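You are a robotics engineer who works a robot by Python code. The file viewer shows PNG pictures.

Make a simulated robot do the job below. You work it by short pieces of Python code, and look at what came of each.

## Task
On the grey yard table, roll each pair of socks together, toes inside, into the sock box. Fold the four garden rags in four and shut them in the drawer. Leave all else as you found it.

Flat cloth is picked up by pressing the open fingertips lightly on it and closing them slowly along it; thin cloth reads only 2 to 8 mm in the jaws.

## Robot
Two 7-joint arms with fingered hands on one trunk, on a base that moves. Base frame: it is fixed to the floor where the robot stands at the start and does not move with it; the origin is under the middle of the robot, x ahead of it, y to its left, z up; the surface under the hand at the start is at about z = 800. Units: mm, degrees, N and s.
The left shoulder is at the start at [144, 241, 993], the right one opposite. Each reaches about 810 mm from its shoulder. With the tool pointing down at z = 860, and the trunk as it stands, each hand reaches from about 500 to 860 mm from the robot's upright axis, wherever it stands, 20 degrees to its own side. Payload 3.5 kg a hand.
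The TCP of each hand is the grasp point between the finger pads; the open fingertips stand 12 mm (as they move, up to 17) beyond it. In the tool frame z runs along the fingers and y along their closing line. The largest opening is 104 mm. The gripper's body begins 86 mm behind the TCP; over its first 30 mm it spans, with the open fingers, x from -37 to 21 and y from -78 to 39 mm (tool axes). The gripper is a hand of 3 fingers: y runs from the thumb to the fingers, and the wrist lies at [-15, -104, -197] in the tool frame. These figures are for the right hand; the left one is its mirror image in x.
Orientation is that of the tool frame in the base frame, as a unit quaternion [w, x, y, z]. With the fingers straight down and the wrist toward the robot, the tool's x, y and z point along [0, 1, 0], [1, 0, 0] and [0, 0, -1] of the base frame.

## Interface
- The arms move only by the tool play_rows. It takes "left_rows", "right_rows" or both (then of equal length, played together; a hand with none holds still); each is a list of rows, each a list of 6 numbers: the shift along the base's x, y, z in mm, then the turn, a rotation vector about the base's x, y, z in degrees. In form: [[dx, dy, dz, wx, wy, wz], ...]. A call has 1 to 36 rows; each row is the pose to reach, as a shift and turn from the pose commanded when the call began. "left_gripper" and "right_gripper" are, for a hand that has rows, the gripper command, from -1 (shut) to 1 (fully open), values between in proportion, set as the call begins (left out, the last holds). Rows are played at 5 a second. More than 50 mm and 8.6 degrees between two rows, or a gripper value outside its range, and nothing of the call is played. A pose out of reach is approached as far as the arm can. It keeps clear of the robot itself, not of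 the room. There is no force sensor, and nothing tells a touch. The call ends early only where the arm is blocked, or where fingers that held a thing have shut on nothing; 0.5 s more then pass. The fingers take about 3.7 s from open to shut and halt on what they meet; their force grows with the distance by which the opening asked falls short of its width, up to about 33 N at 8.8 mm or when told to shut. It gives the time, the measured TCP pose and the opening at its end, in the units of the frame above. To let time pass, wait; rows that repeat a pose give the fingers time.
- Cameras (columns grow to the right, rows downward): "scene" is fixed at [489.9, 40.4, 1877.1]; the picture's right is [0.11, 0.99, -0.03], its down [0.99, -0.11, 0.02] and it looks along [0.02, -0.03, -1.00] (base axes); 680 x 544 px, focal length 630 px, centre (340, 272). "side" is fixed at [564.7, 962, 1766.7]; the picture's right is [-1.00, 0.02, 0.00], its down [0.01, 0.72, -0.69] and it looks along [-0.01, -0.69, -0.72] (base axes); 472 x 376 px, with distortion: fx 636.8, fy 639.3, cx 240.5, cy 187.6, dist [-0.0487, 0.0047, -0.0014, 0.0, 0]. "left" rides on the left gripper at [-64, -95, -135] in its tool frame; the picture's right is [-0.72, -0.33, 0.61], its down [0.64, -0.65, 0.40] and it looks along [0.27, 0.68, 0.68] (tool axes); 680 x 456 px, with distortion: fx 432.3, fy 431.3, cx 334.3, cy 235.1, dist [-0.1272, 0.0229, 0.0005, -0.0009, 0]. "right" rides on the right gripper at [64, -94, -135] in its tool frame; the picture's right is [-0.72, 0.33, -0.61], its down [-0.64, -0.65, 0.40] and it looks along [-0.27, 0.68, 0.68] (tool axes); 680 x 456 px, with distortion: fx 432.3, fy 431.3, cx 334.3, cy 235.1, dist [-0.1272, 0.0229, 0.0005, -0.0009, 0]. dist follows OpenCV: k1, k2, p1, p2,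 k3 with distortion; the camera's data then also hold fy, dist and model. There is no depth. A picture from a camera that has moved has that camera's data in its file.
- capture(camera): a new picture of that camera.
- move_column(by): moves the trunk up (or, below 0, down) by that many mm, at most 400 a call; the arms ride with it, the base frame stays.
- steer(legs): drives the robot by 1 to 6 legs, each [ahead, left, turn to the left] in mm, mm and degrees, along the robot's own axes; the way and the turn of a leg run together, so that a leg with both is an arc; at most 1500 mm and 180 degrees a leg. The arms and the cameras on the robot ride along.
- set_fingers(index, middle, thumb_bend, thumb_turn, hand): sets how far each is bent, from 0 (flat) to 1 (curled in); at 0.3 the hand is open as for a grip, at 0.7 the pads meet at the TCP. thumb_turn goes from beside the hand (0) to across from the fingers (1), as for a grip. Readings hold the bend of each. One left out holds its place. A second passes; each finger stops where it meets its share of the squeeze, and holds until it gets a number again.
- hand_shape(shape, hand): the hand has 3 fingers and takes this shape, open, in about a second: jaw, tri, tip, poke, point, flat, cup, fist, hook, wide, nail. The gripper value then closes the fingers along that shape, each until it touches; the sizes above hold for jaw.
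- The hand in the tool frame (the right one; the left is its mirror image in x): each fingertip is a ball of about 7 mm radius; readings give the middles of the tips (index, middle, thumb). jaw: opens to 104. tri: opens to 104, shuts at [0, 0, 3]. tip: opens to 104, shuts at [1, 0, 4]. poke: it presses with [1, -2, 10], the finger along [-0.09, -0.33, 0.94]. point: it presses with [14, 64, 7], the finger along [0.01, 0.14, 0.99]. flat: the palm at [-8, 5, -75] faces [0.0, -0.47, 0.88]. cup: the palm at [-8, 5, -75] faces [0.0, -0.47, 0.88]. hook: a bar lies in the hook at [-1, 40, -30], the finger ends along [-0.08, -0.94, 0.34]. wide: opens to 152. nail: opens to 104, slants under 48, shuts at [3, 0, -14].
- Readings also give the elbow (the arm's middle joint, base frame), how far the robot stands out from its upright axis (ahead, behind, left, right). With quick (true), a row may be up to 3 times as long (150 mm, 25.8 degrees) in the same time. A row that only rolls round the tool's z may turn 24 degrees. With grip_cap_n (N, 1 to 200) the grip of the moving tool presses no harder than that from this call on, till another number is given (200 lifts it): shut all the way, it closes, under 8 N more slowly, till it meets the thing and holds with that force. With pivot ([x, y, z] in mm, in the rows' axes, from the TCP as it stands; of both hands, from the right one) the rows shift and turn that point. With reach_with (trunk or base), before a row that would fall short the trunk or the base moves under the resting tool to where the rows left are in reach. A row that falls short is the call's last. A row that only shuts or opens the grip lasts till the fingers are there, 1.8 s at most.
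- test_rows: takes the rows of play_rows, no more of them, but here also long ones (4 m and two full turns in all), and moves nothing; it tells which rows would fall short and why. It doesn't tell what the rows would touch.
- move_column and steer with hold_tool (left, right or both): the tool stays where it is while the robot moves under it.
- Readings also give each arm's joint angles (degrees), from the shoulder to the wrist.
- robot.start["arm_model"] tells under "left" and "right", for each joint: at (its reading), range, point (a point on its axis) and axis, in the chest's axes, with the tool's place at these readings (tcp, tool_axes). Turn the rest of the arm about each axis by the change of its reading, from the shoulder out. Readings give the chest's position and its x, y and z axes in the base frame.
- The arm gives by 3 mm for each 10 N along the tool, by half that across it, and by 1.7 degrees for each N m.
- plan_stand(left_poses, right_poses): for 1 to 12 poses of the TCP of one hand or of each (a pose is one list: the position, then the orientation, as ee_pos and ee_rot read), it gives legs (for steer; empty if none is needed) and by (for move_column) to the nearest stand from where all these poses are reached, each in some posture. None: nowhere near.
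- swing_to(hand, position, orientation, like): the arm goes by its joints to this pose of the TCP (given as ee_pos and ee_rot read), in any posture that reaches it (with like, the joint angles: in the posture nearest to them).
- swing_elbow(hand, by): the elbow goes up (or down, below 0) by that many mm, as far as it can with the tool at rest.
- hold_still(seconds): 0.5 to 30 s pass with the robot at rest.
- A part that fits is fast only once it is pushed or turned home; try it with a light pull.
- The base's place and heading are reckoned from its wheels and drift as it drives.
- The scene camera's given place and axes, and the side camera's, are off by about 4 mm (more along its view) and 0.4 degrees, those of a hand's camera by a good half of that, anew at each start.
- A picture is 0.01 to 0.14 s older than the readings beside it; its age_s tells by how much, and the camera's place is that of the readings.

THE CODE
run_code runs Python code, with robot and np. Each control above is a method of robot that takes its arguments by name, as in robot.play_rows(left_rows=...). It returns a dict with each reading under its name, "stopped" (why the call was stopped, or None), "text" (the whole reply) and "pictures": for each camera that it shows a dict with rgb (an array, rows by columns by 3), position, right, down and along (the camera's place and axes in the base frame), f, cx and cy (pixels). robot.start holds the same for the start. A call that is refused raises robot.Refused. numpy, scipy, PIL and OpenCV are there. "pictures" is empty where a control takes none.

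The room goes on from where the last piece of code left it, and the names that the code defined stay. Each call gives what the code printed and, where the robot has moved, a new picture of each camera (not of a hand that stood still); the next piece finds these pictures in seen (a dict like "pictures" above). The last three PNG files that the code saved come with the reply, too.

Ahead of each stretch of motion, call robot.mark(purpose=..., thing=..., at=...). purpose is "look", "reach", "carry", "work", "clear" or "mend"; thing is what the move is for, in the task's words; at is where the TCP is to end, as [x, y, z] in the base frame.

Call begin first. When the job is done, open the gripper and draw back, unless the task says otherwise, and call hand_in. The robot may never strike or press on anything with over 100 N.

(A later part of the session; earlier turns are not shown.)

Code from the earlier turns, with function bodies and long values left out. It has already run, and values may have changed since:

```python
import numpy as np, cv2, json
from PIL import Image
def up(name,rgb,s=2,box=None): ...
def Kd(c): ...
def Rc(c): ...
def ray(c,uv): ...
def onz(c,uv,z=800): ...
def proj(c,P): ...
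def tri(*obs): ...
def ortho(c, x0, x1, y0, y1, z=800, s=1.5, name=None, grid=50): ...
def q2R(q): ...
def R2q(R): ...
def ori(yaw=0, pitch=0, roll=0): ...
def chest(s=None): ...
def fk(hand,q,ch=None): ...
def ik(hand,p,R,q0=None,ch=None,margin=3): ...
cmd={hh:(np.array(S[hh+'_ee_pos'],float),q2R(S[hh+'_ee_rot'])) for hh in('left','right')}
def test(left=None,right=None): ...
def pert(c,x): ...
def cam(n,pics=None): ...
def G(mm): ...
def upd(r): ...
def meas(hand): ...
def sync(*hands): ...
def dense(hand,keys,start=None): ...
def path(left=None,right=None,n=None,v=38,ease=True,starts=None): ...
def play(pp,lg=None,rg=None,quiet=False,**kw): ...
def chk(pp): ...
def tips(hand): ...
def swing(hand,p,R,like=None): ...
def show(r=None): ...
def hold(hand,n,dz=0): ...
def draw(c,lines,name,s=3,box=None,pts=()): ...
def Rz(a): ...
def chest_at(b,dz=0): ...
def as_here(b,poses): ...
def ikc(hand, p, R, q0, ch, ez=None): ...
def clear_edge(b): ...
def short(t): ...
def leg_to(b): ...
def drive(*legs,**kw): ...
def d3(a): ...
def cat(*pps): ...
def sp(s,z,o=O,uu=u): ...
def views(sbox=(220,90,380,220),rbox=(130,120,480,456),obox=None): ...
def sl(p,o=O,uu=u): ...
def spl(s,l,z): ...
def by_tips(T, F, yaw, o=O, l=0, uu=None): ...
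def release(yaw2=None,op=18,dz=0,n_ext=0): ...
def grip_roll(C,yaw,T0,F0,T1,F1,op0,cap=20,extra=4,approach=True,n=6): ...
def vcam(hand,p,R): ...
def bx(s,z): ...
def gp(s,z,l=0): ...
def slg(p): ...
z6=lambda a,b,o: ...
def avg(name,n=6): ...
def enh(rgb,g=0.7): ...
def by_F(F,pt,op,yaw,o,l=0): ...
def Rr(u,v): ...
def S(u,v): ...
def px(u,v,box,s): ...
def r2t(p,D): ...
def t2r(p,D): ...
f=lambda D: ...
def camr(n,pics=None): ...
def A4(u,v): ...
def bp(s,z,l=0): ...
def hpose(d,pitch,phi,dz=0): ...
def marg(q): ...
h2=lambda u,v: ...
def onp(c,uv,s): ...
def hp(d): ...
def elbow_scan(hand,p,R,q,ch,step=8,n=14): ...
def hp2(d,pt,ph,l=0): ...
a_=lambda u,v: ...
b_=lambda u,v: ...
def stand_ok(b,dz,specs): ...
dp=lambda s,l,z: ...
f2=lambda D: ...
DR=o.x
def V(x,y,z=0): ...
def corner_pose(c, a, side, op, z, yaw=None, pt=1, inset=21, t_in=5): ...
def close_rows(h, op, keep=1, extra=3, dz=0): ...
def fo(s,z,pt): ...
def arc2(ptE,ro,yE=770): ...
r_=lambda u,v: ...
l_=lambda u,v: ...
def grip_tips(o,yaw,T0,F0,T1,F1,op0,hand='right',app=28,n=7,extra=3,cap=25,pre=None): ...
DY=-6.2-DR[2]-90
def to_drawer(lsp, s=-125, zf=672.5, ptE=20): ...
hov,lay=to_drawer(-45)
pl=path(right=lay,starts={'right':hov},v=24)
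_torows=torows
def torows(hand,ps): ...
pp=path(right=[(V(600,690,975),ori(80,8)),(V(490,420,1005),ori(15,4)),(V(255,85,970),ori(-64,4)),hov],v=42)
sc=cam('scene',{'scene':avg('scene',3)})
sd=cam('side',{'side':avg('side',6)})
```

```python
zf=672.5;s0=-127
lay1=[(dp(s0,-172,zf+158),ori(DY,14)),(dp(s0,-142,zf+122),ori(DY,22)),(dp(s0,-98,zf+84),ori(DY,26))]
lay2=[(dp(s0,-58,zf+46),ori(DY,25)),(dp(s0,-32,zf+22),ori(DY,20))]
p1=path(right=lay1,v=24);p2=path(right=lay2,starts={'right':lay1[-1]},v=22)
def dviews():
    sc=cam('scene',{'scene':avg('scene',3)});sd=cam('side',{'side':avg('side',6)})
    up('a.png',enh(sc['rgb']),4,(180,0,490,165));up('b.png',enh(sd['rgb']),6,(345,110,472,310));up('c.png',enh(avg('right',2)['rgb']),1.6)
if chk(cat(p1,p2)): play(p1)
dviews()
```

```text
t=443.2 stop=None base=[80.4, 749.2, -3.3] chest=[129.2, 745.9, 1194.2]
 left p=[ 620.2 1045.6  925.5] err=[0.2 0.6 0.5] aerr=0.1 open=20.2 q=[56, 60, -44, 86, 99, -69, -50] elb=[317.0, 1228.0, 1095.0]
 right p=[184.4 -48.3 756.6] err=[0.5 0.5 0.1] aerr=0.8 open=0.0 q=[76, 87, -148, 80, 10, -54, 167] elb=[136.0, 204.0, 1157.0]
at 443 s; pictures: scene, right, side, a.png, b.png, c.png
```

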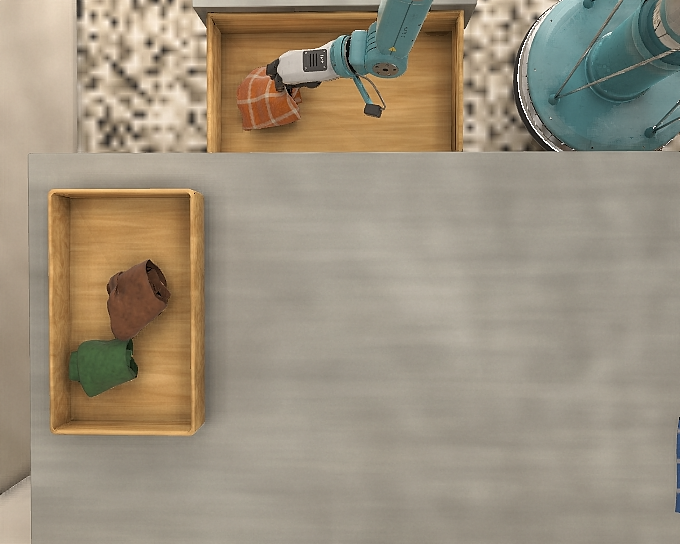

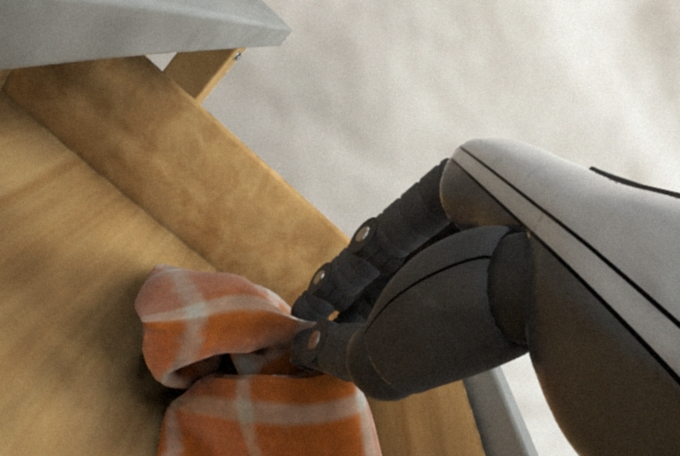

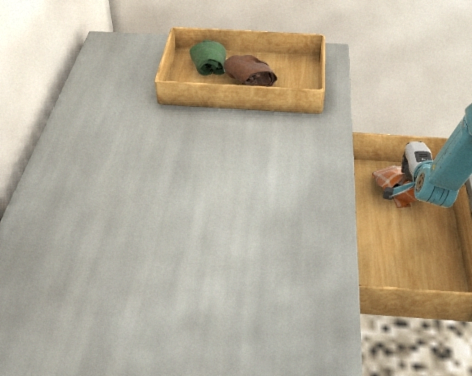

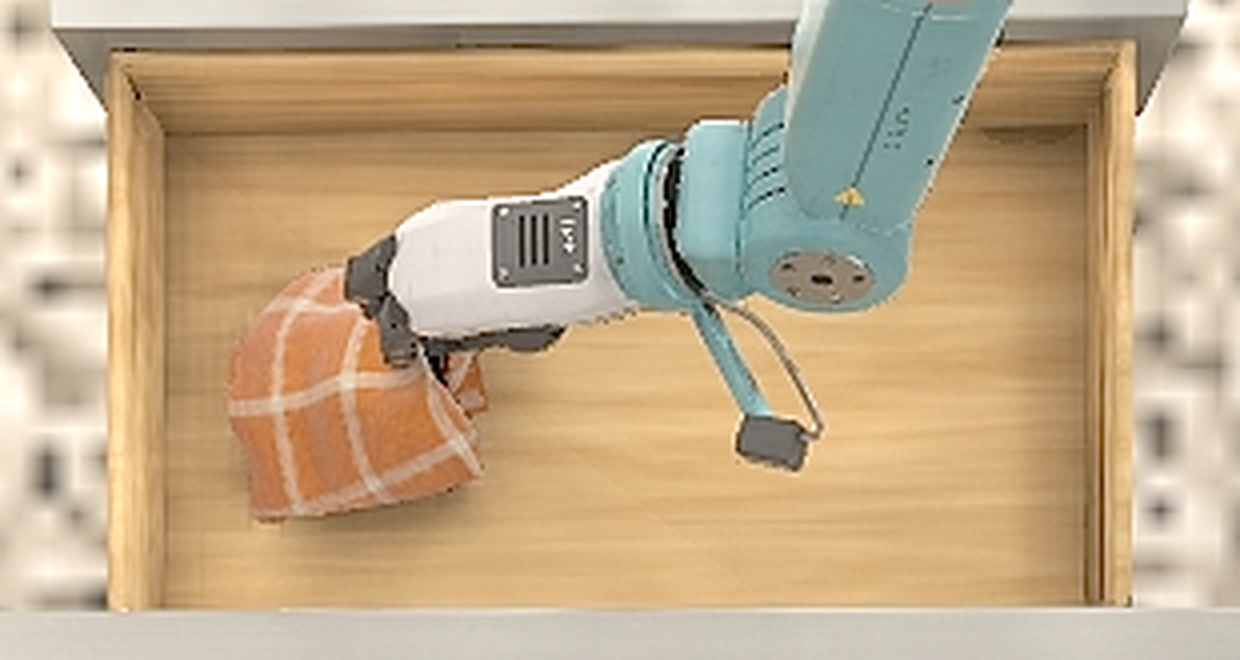

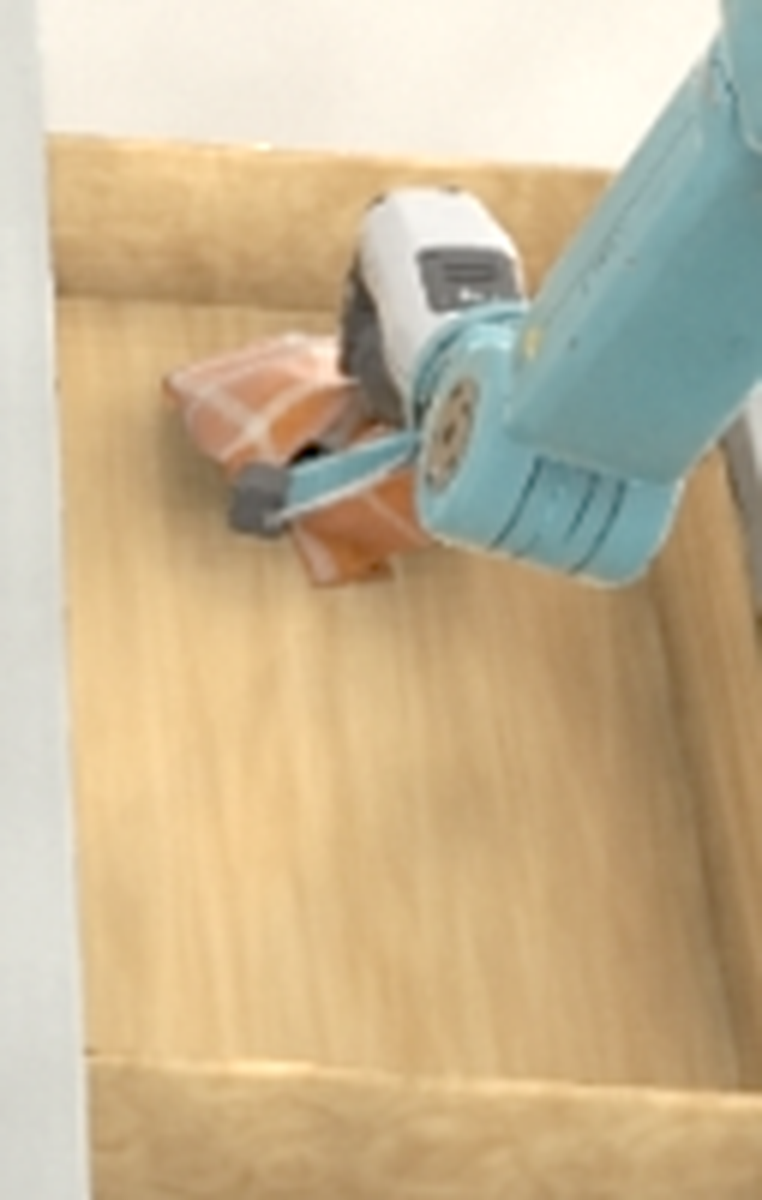

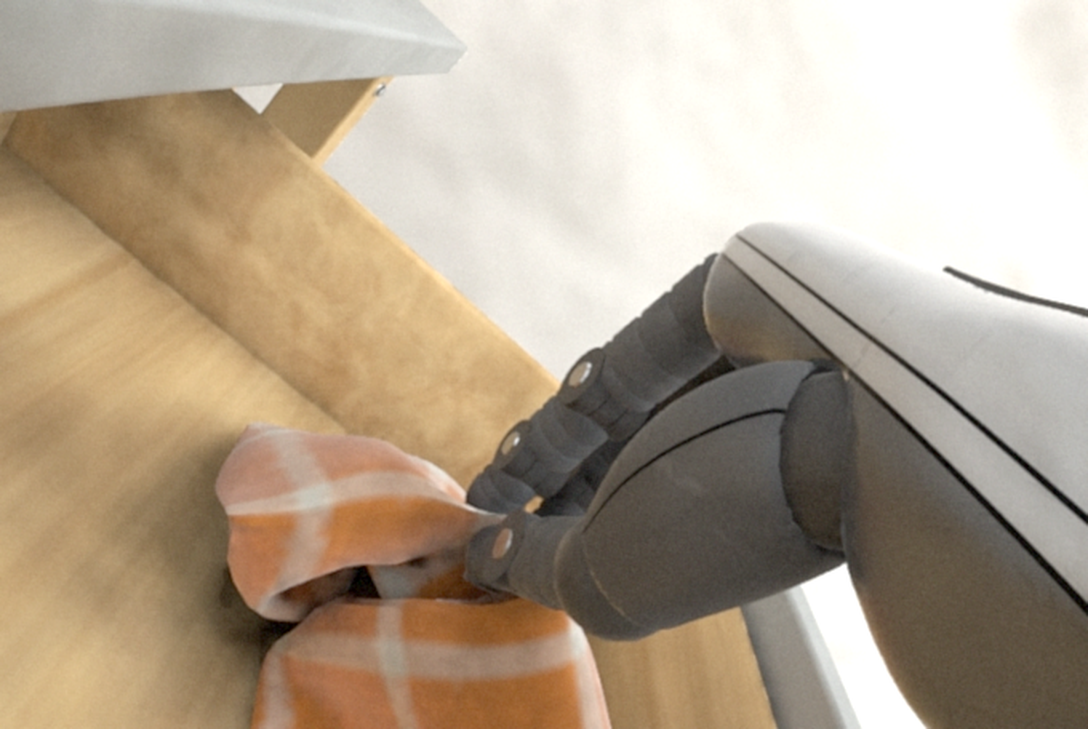

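```python
def lay_keys(lend,s,zb=672.5,ptE=-8):
    return [(dp(s,lend+146,zb+158),ori(DY,-4)),(dp(s,lend+116,zb+124),ori(DY,-14)),(dp(s,lend+70,zb+84),ori(DY,-16)),(dp(s,lend+26,zb+46),ori(DY,-12)),(dp(s,lend,zb+22),ori(DY,ptE))]
for lend in(-120,-108,-95):
    up_=path(right=[(dp(s0,-100,zf+165),ori(DY,14)),(dp(s0,-50,zf+205),ori(DY,6)),(dp(s0,lend+150,zf+195),ori(DY,0))],v=34)
    ks=lay_keys(lend,s0);ly=path(right=ks,starts={'right':up_['right'][-1]},v=24)
    t=test(right=cat(up_,ly)['right'][::1][:36]);print(lend,len(up_['right']),len(ly['right']),'OK' if 'fall short' not in t else t[28:200])
```

```text
-120 9 13 OK
-108 9 13 OK
-95 10 13 OK
at 443 s; pictures: scene, side
```

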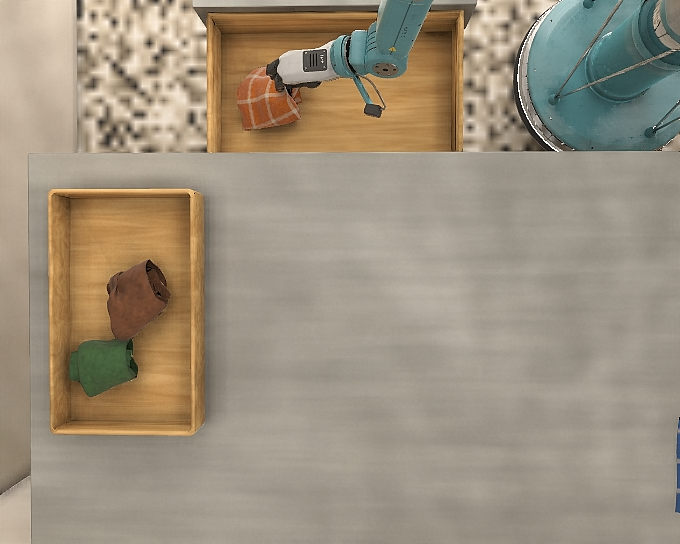

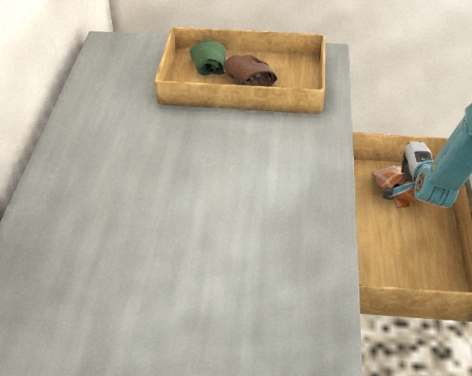

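```python
robot.mark(purpose='mend',thing='folded orange rag',at=[float(x) for x in dp(s0,-130,zf+22).round()])
up_=path(right=[(dp(s0,-100,zf+165),ori(DY,14)),(dp(s0,-40,zf+205),ori(DY,6)),(dp(s0,45,zf+190),ori(DY,0))],v=34)
if chk(up_): play(up_)
dviews()
for lend in(-150,-140,-130):
    ly=path(right=lay_keys(lend,s0),v=24);t=test(right=ly['right']);print(lend,'OK' if 'fall short' not in t else t[28:150])
```

```text
t=445.6 stop=None base=[80.3, 749.2, -3.3] chest=[129.1, 746.0, 1194.2]
 left p=[ 620.1 1045.7  925.6] err=[0.1 0.7 0.6] aerr=0.2 open=20.2 q=[56, 60, -43, 86, 99, -69, -50] elb=[317.0, 1228.0, 1095.0]
 right p=[194.9  94.7 862.8] err=[-0.   0.9  0.3] aerr=0.4 open=0.0 q=[67, 123, -105, 121, 37, -56, 120] elb=[-7.0, 244.0, 1257.0]
-150  row 11, 12, 13 (row 11: joint 5 at its end (1 is at the shoulder); short by 8.0 mm and 1.0 degrees; the last pose is in r
-140  row 12, 13 (row 12: joint 5 at its end (1 is at the shoulder); short by 10.0 mm and 1.0 degrees; the last pose is in reac
-130  row 13 (row 13: joint 5 at its end (1 is at the shoulder); short by 5.0 mm and 1.0 degrees; the last pose is in reach wit
at 447 s; pictures: scene, right, side, a.png, b.png, c.png
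```

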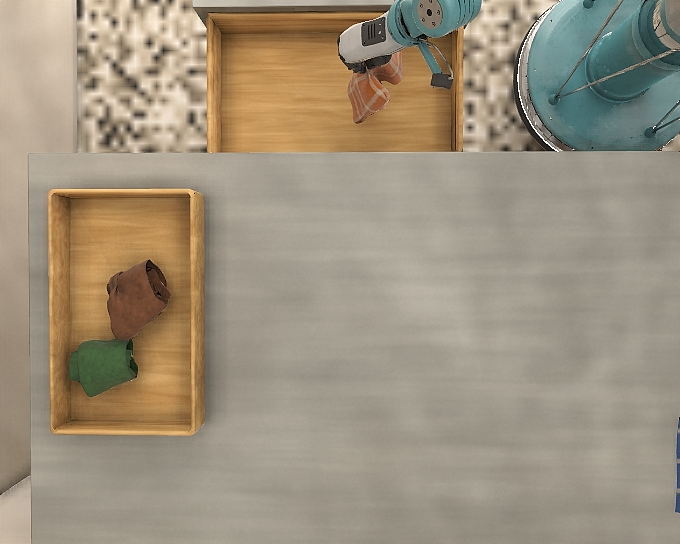

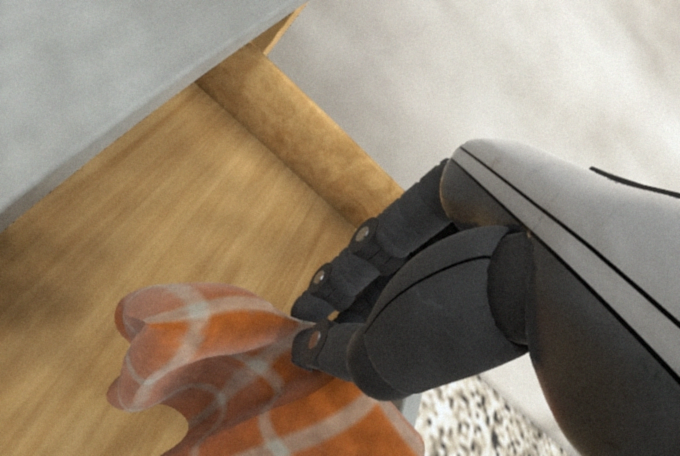

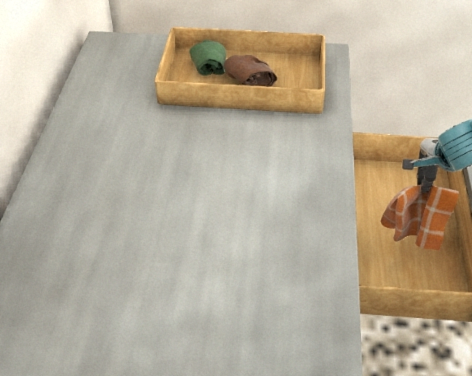

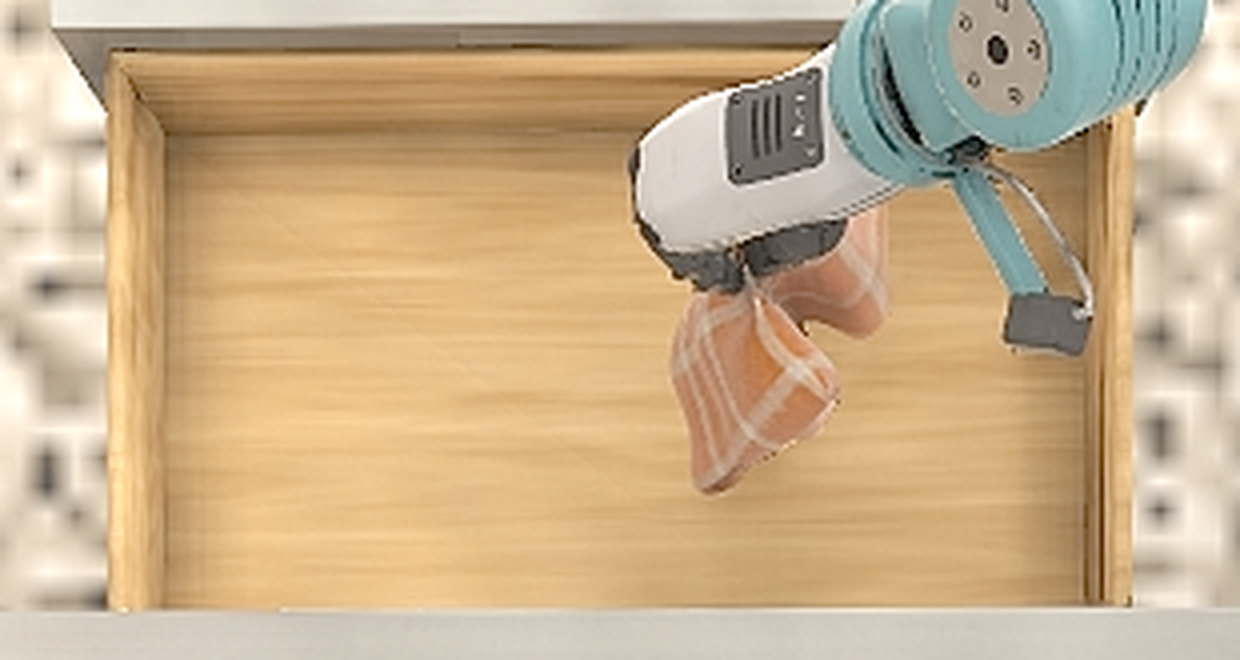

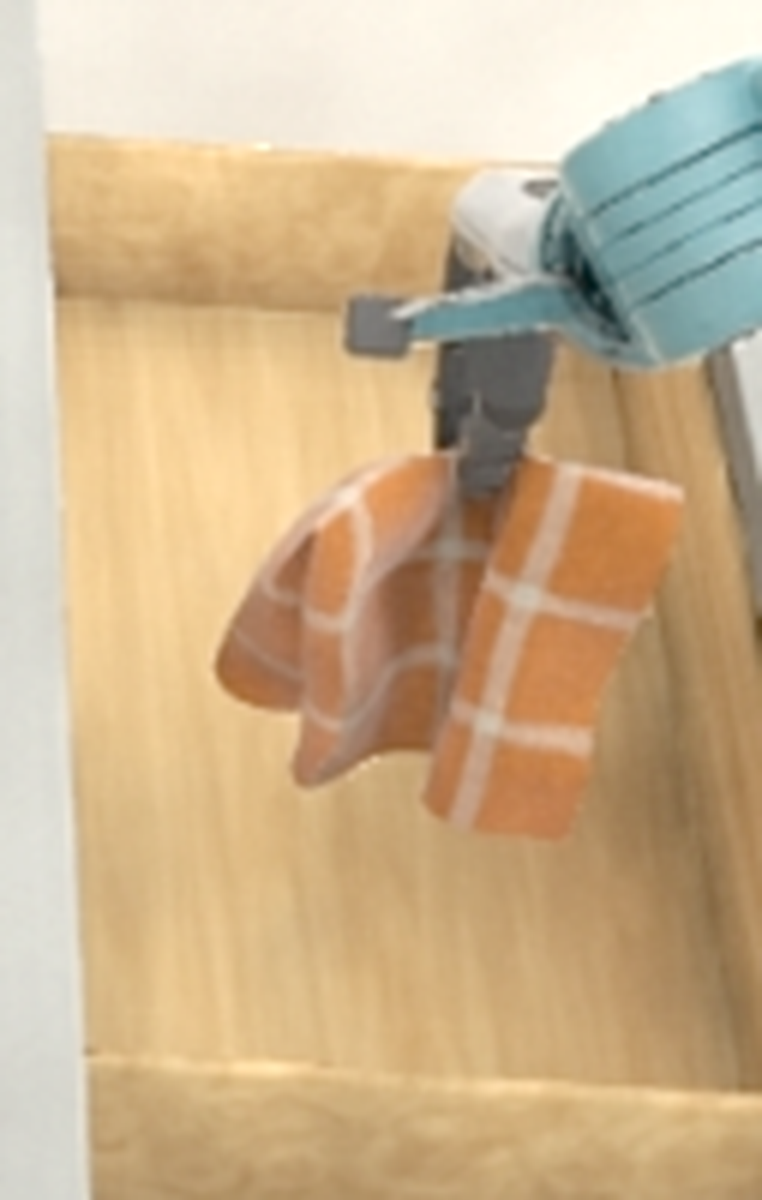

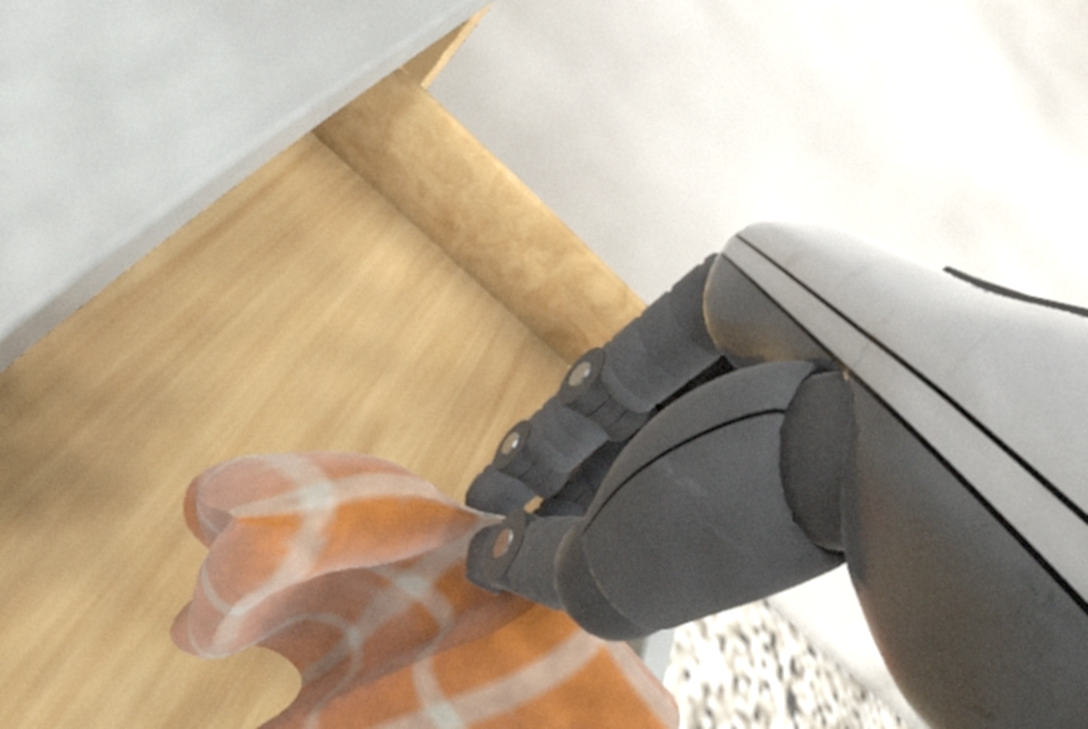

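```python
robot.mark(purpose='carry',thing='folded orange rag',at=[float(x) for x in dp(s0,-120,zf+22).round()])
ks=[(dp(s0,40,zf+150),ori(DY,-6)),(dp(s0,4,zf+116),ori(DY,-16)),(dp(s0,-48,zf+76),ori(DY,-18)),(dp(s0,-95,zf+42),ori(DY,-13)),(dp(s0,-120,zf+24),ori(DY,-8))]
ly=path(right=ks,v=24)
if chk(ly): play(ly)
dviews()
```

```text
t=449.6 stop=None base=[80.3, 749.2, -3.3] chest=[129.2, 745.9, 1194.1]
 left p=[ 620.1 1045.6  925.6] err=[0.1 0.6 0.6] aerr=0.1 open=20.2 q=[56, 60, -43, 86, 99, -69, -50] elb=[317.0, 1228.0, 1095.0]
 right p=[182.6 -69.8 696.1] err=[ 0.4  0.9 -0.4] aerr=0.9 open=0.0 q=[29, 72, -107, 28, 157, -19, 24] elb=[151.1, 224.0, 1079.0]
at 450 s; pictures: scene, right, side, a.png, b.png, c.png
```

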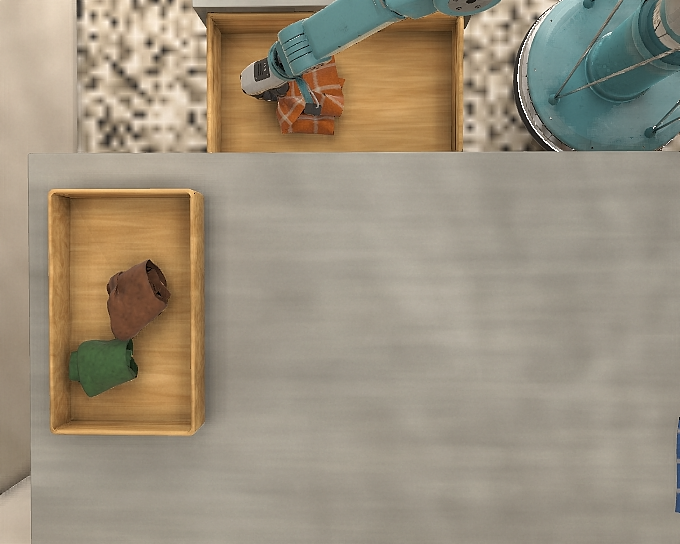

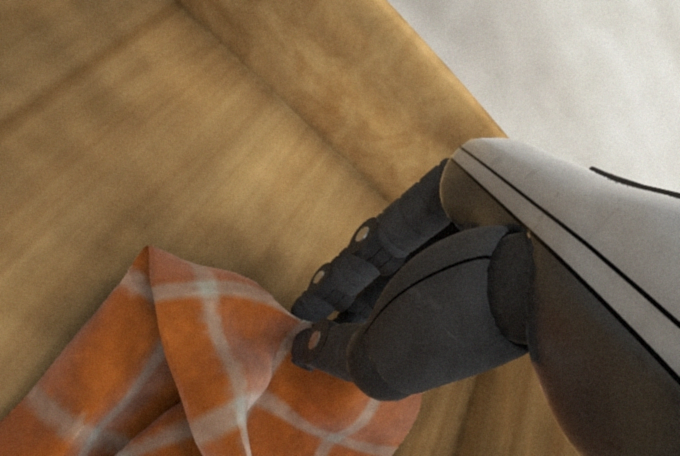

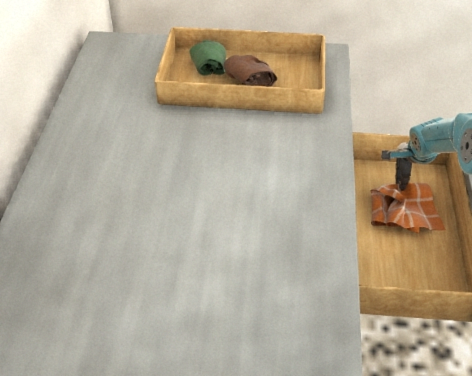

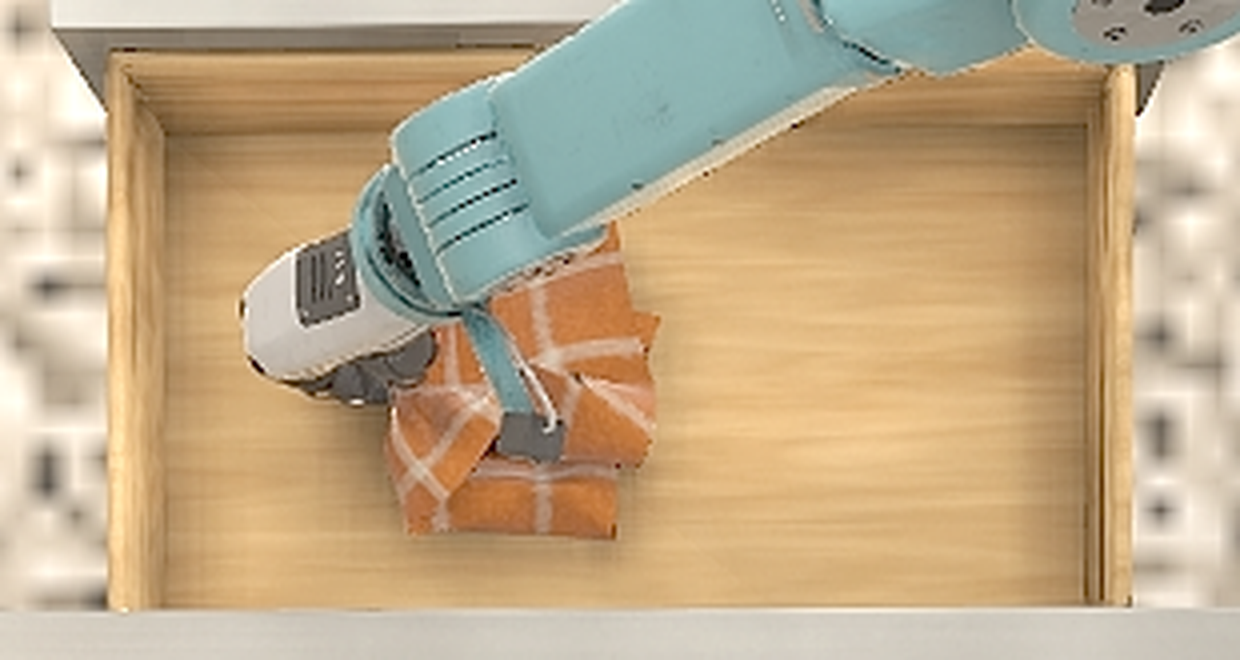

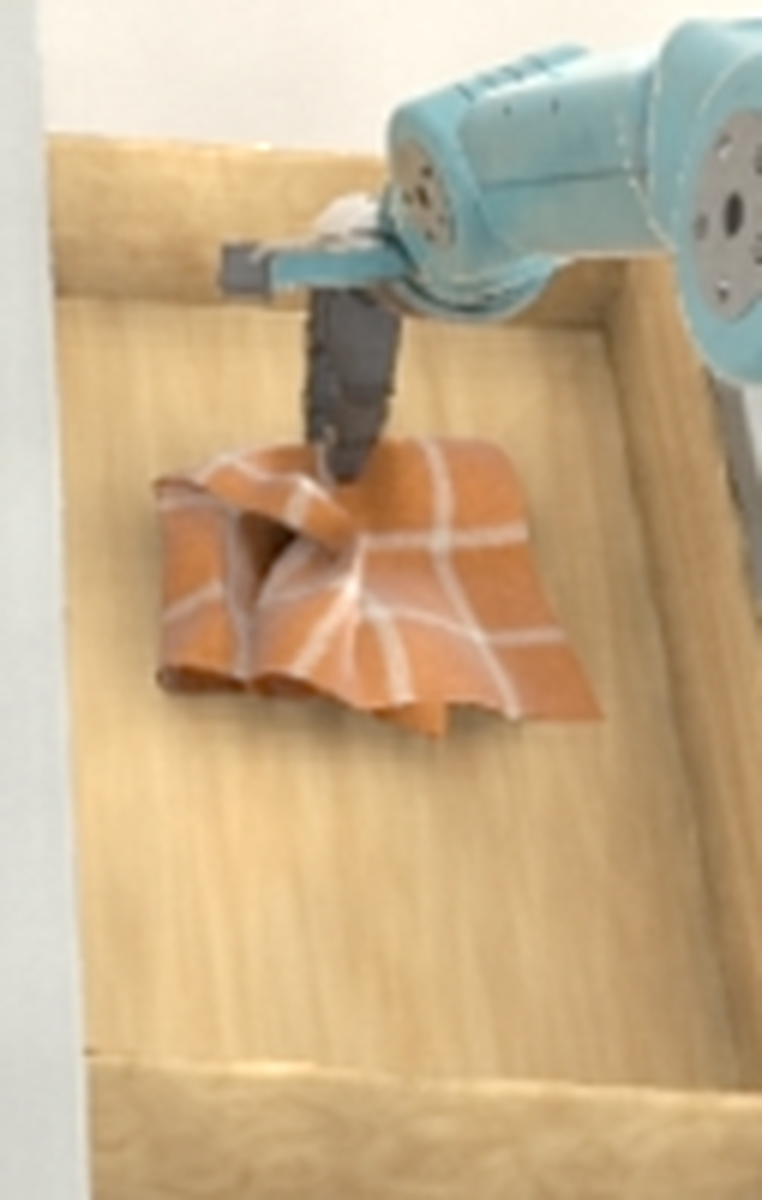

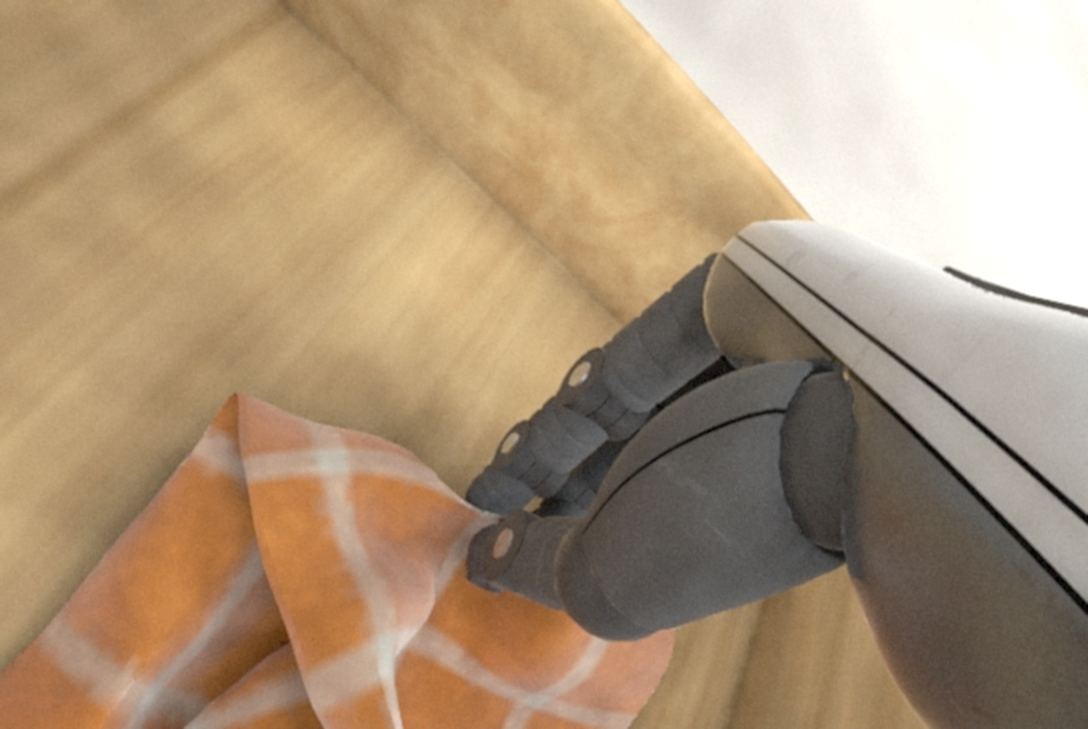

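```python
import inspect
dviews();show()
```

```text
t=449.6 stop=None base=[80.3, 749.2, -3.3] chest=[129.2, 745.9, 1194.1]
 left p=[ 620.1 1045.6  925.6] err=[0.1 0.6 0.6] aerr=0.1 open=20.2 q=[56, 60, -43, 86, 99, -69, -50] elb=[317.0, 1228.0, 1095.0]
 right p=[182.6 -69.8 696.1] err=[ 0.4  0.9 -0.4] aerr=0.9 open=0.0 q=[29, 72, -107, 28, 157, -19, 24] elb=[151.1, 224.0, 1079.0]
at 450 s; pictures: a.png, b.png, c.png
```

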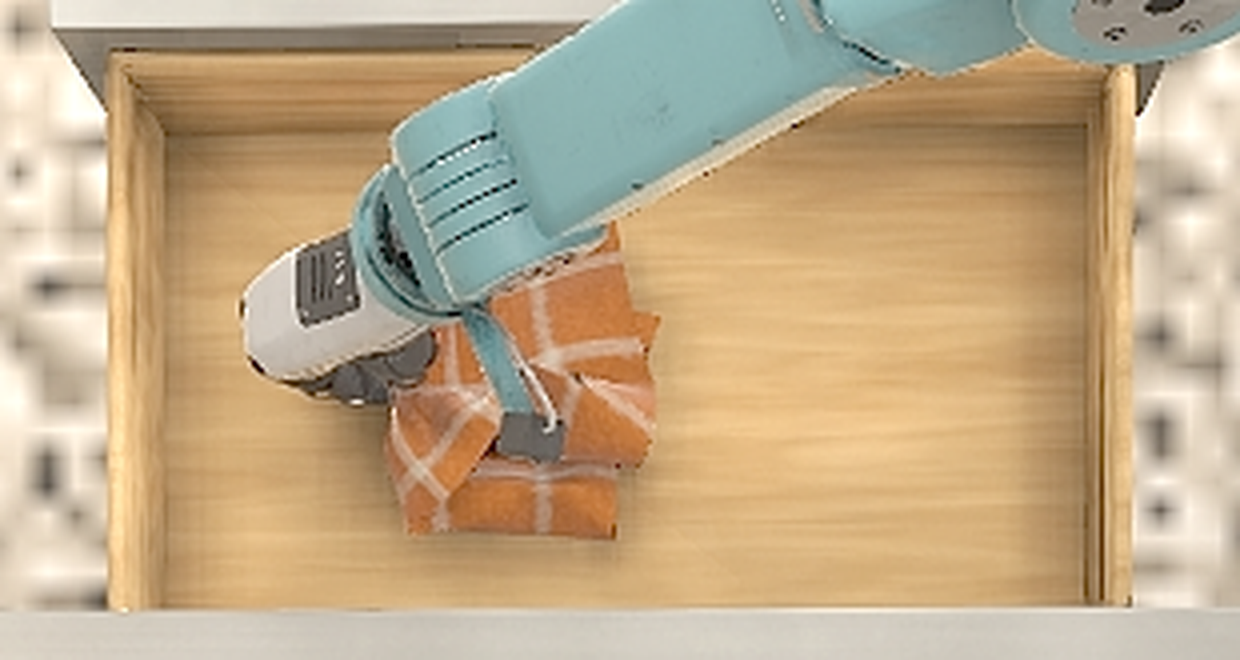

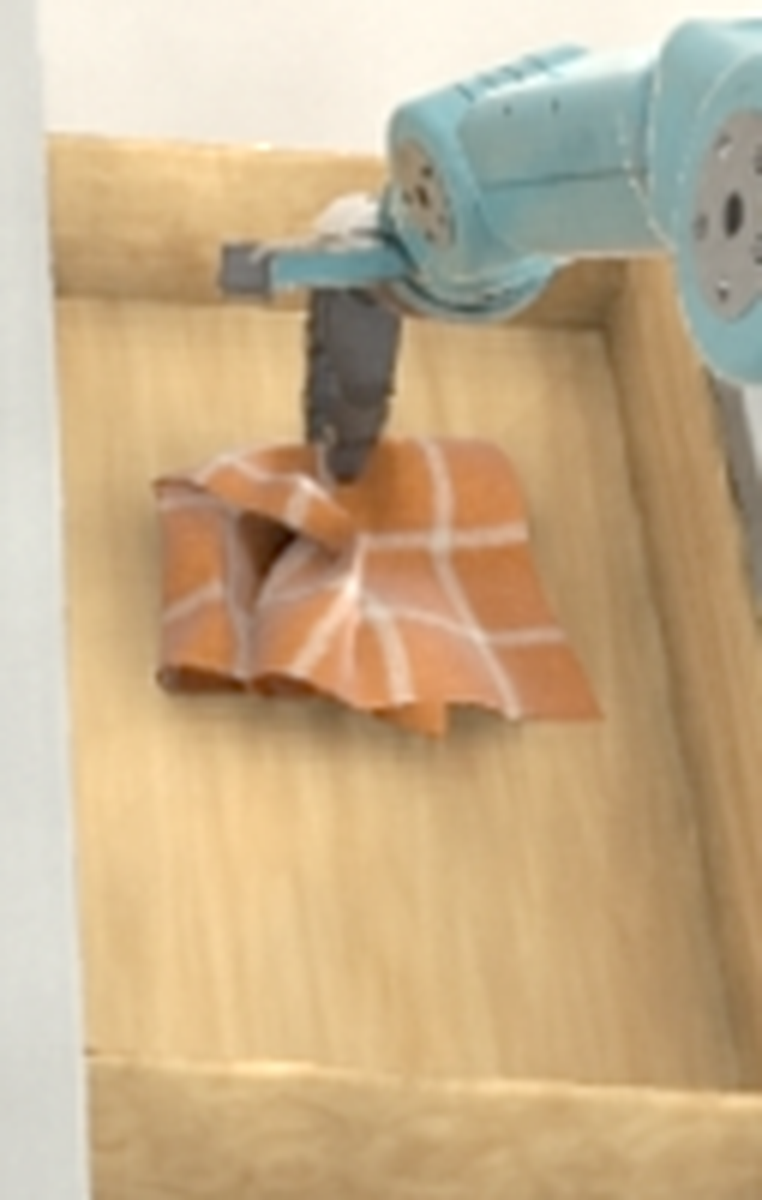

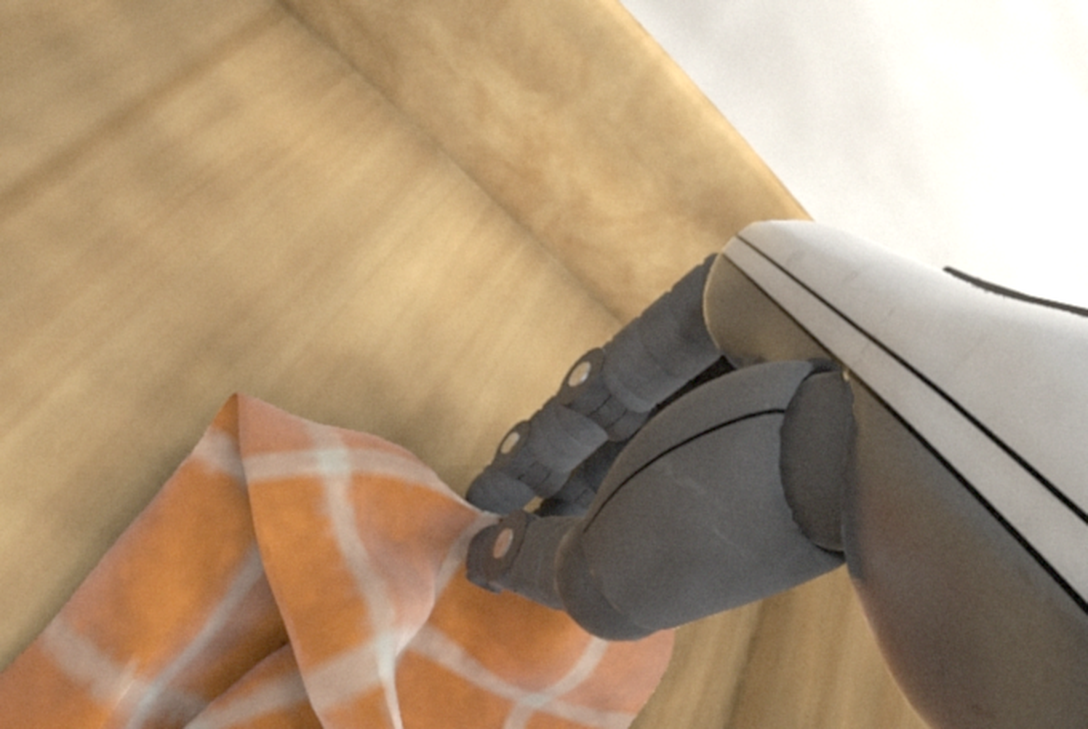

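```python
p,R=cmd['right']
pa=cat({'right':[(p+V(0,0,-3),R)]*4},path(right=[(dp(s0,-118,zf+70),ori(DY,-8)),(dp(s0,-85,zf+150),ori(DY,-10))],n=6))
print(chk(pa))
robot.mark(purpose='clear',thing='orange rag',at=[float(x) for x in pa['right'][-1][0]])
r=play(pa,rg=24)
dviews()
```

```text
True
t=452.0 stop=None base=[80.4, 749.2, -3.3] chest=[129.2, 746.1, 1194.1]
 left p=[ 620.2 1045.8  925.4] err=[0.2 0.8 0.4] aerr=0.1 open=20.2 q=[56, 60, -43, 86, 99, -69, -50] elb=[317.0, 1228.0, 1095.0]
 right p=[185.4 -35.6 822.6] err=[0.5 0.2 0.1] aerr=0.6 open=24.9 q=[47, 105, -98, 74, 90, -27, 73] elb=[79.0, 209.0, 1229.0]
at 452 s; pictures: scene, right, side, a.png, b.png, c.png
```

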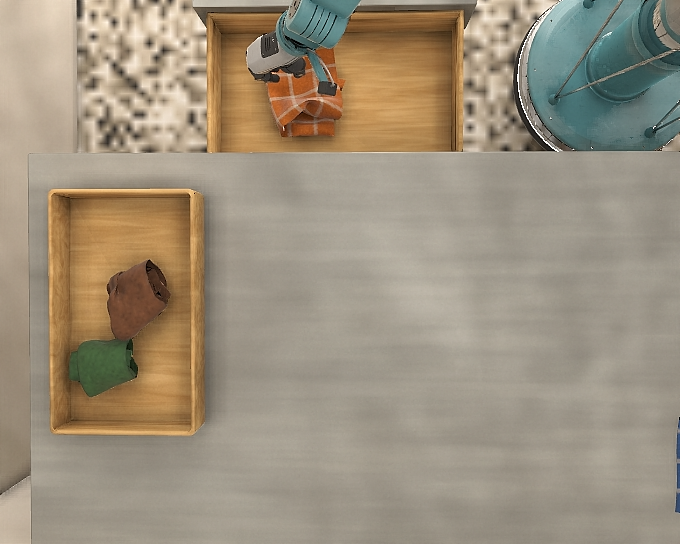

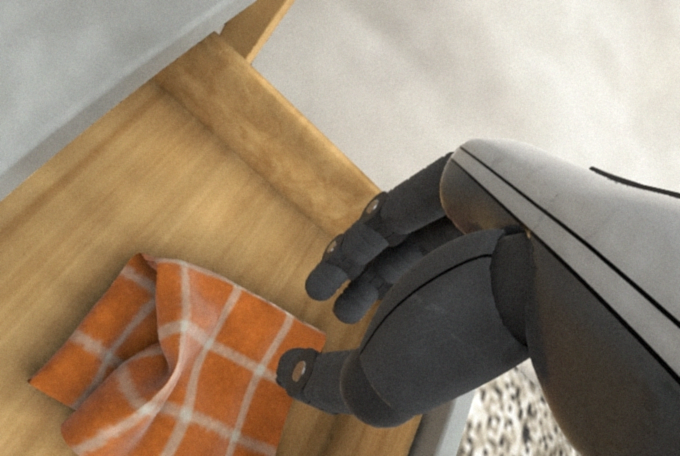

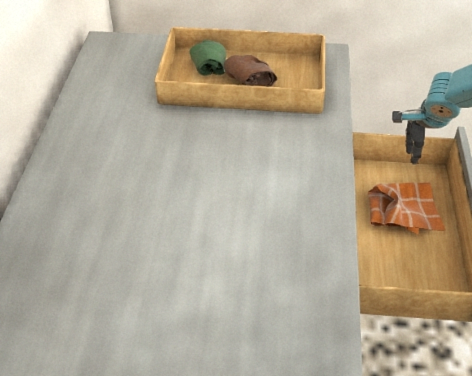

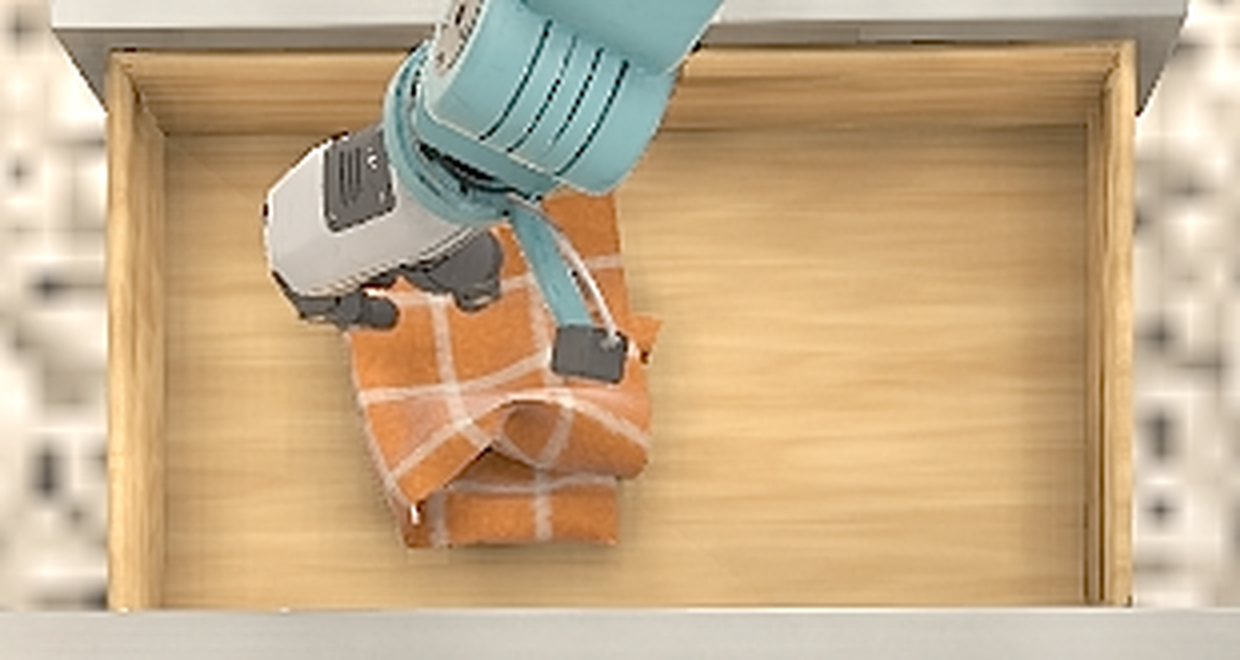

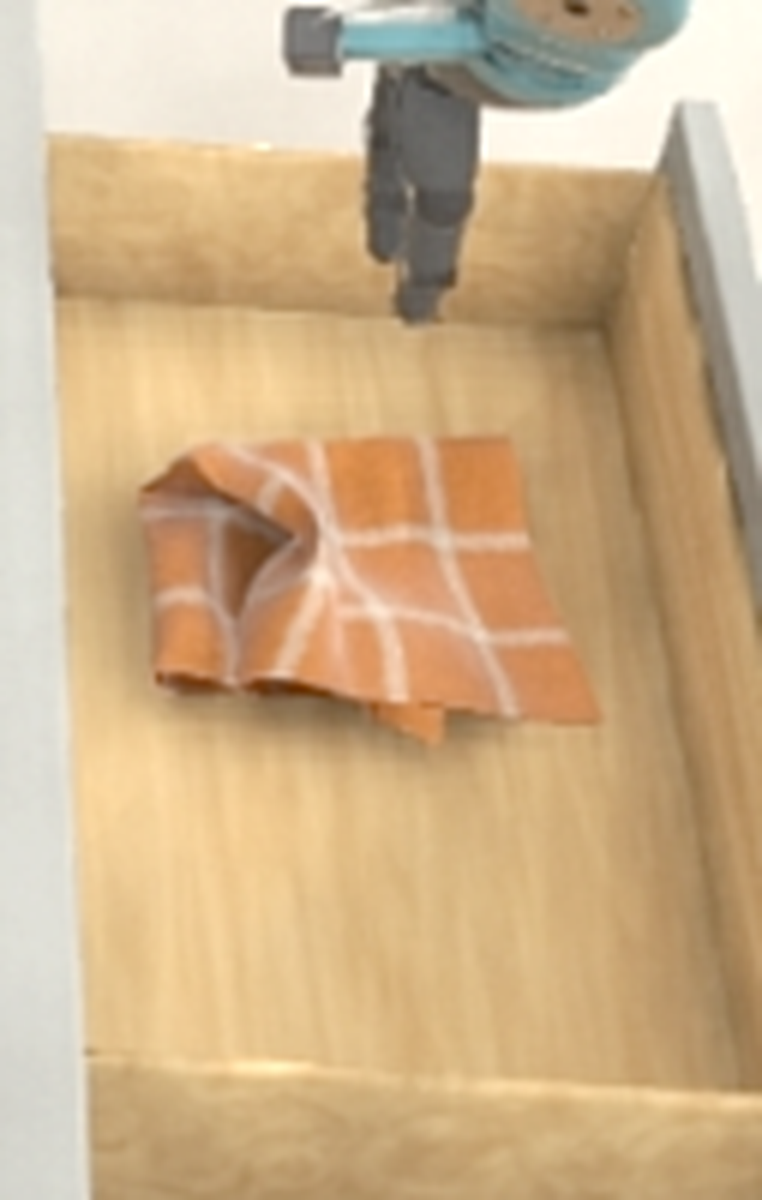

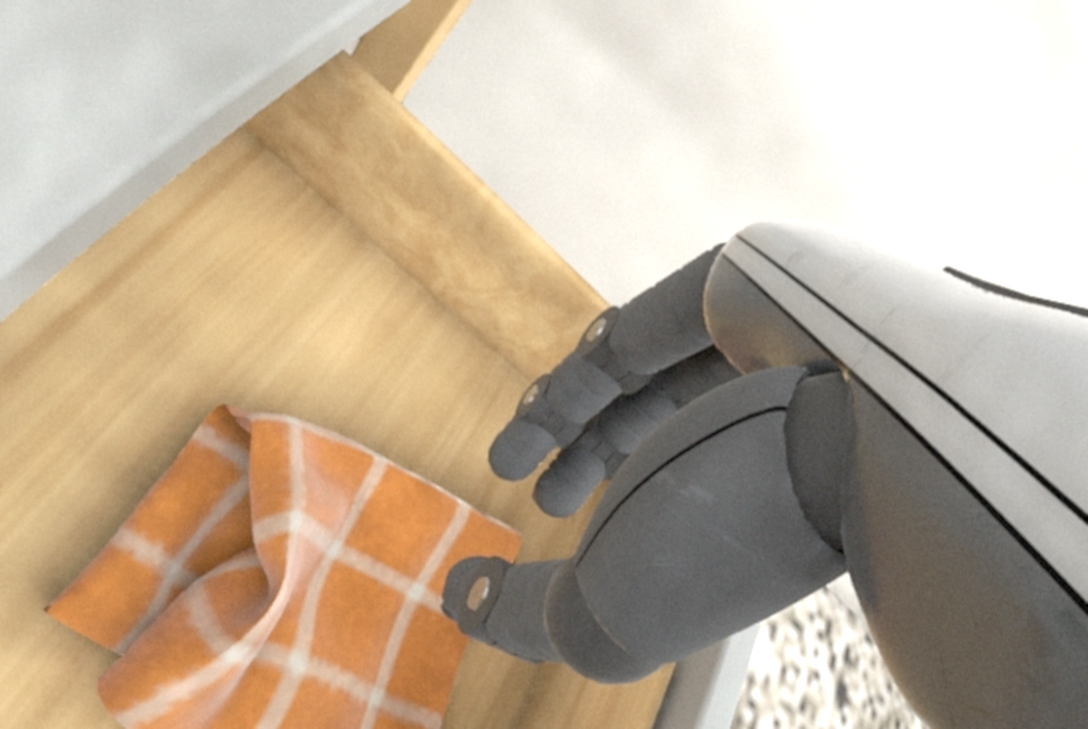

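```python
pics={n:avg(n,4) for n in('scene','side','right')}
ims=[]
for n in('scene','side','right'):
    c=camr(n,pics)
    ims.append(ortho(c,60,310,-130,120,z=zf+6,s=2.4,grid=25))
Image.fromarray(np.hstack(ims)).save('a.png')
up('b.png',enh(pics['right']['rgb']),3,(0,220,360,456))
up('c.png',enh(pics['side']['rgb']),12,(360,170,455,245))
print(dp(0,0,0),dp(-247,0,0),dp(s0,-218,0))
```

```text
[318.10509596  39.14815611   0.        ] [71.83814295 58.16361967  0.        ] [ 174.69912799 -168.42768148    0.        ]
at 452 s; pictures: a.png, b.png, c.png
```

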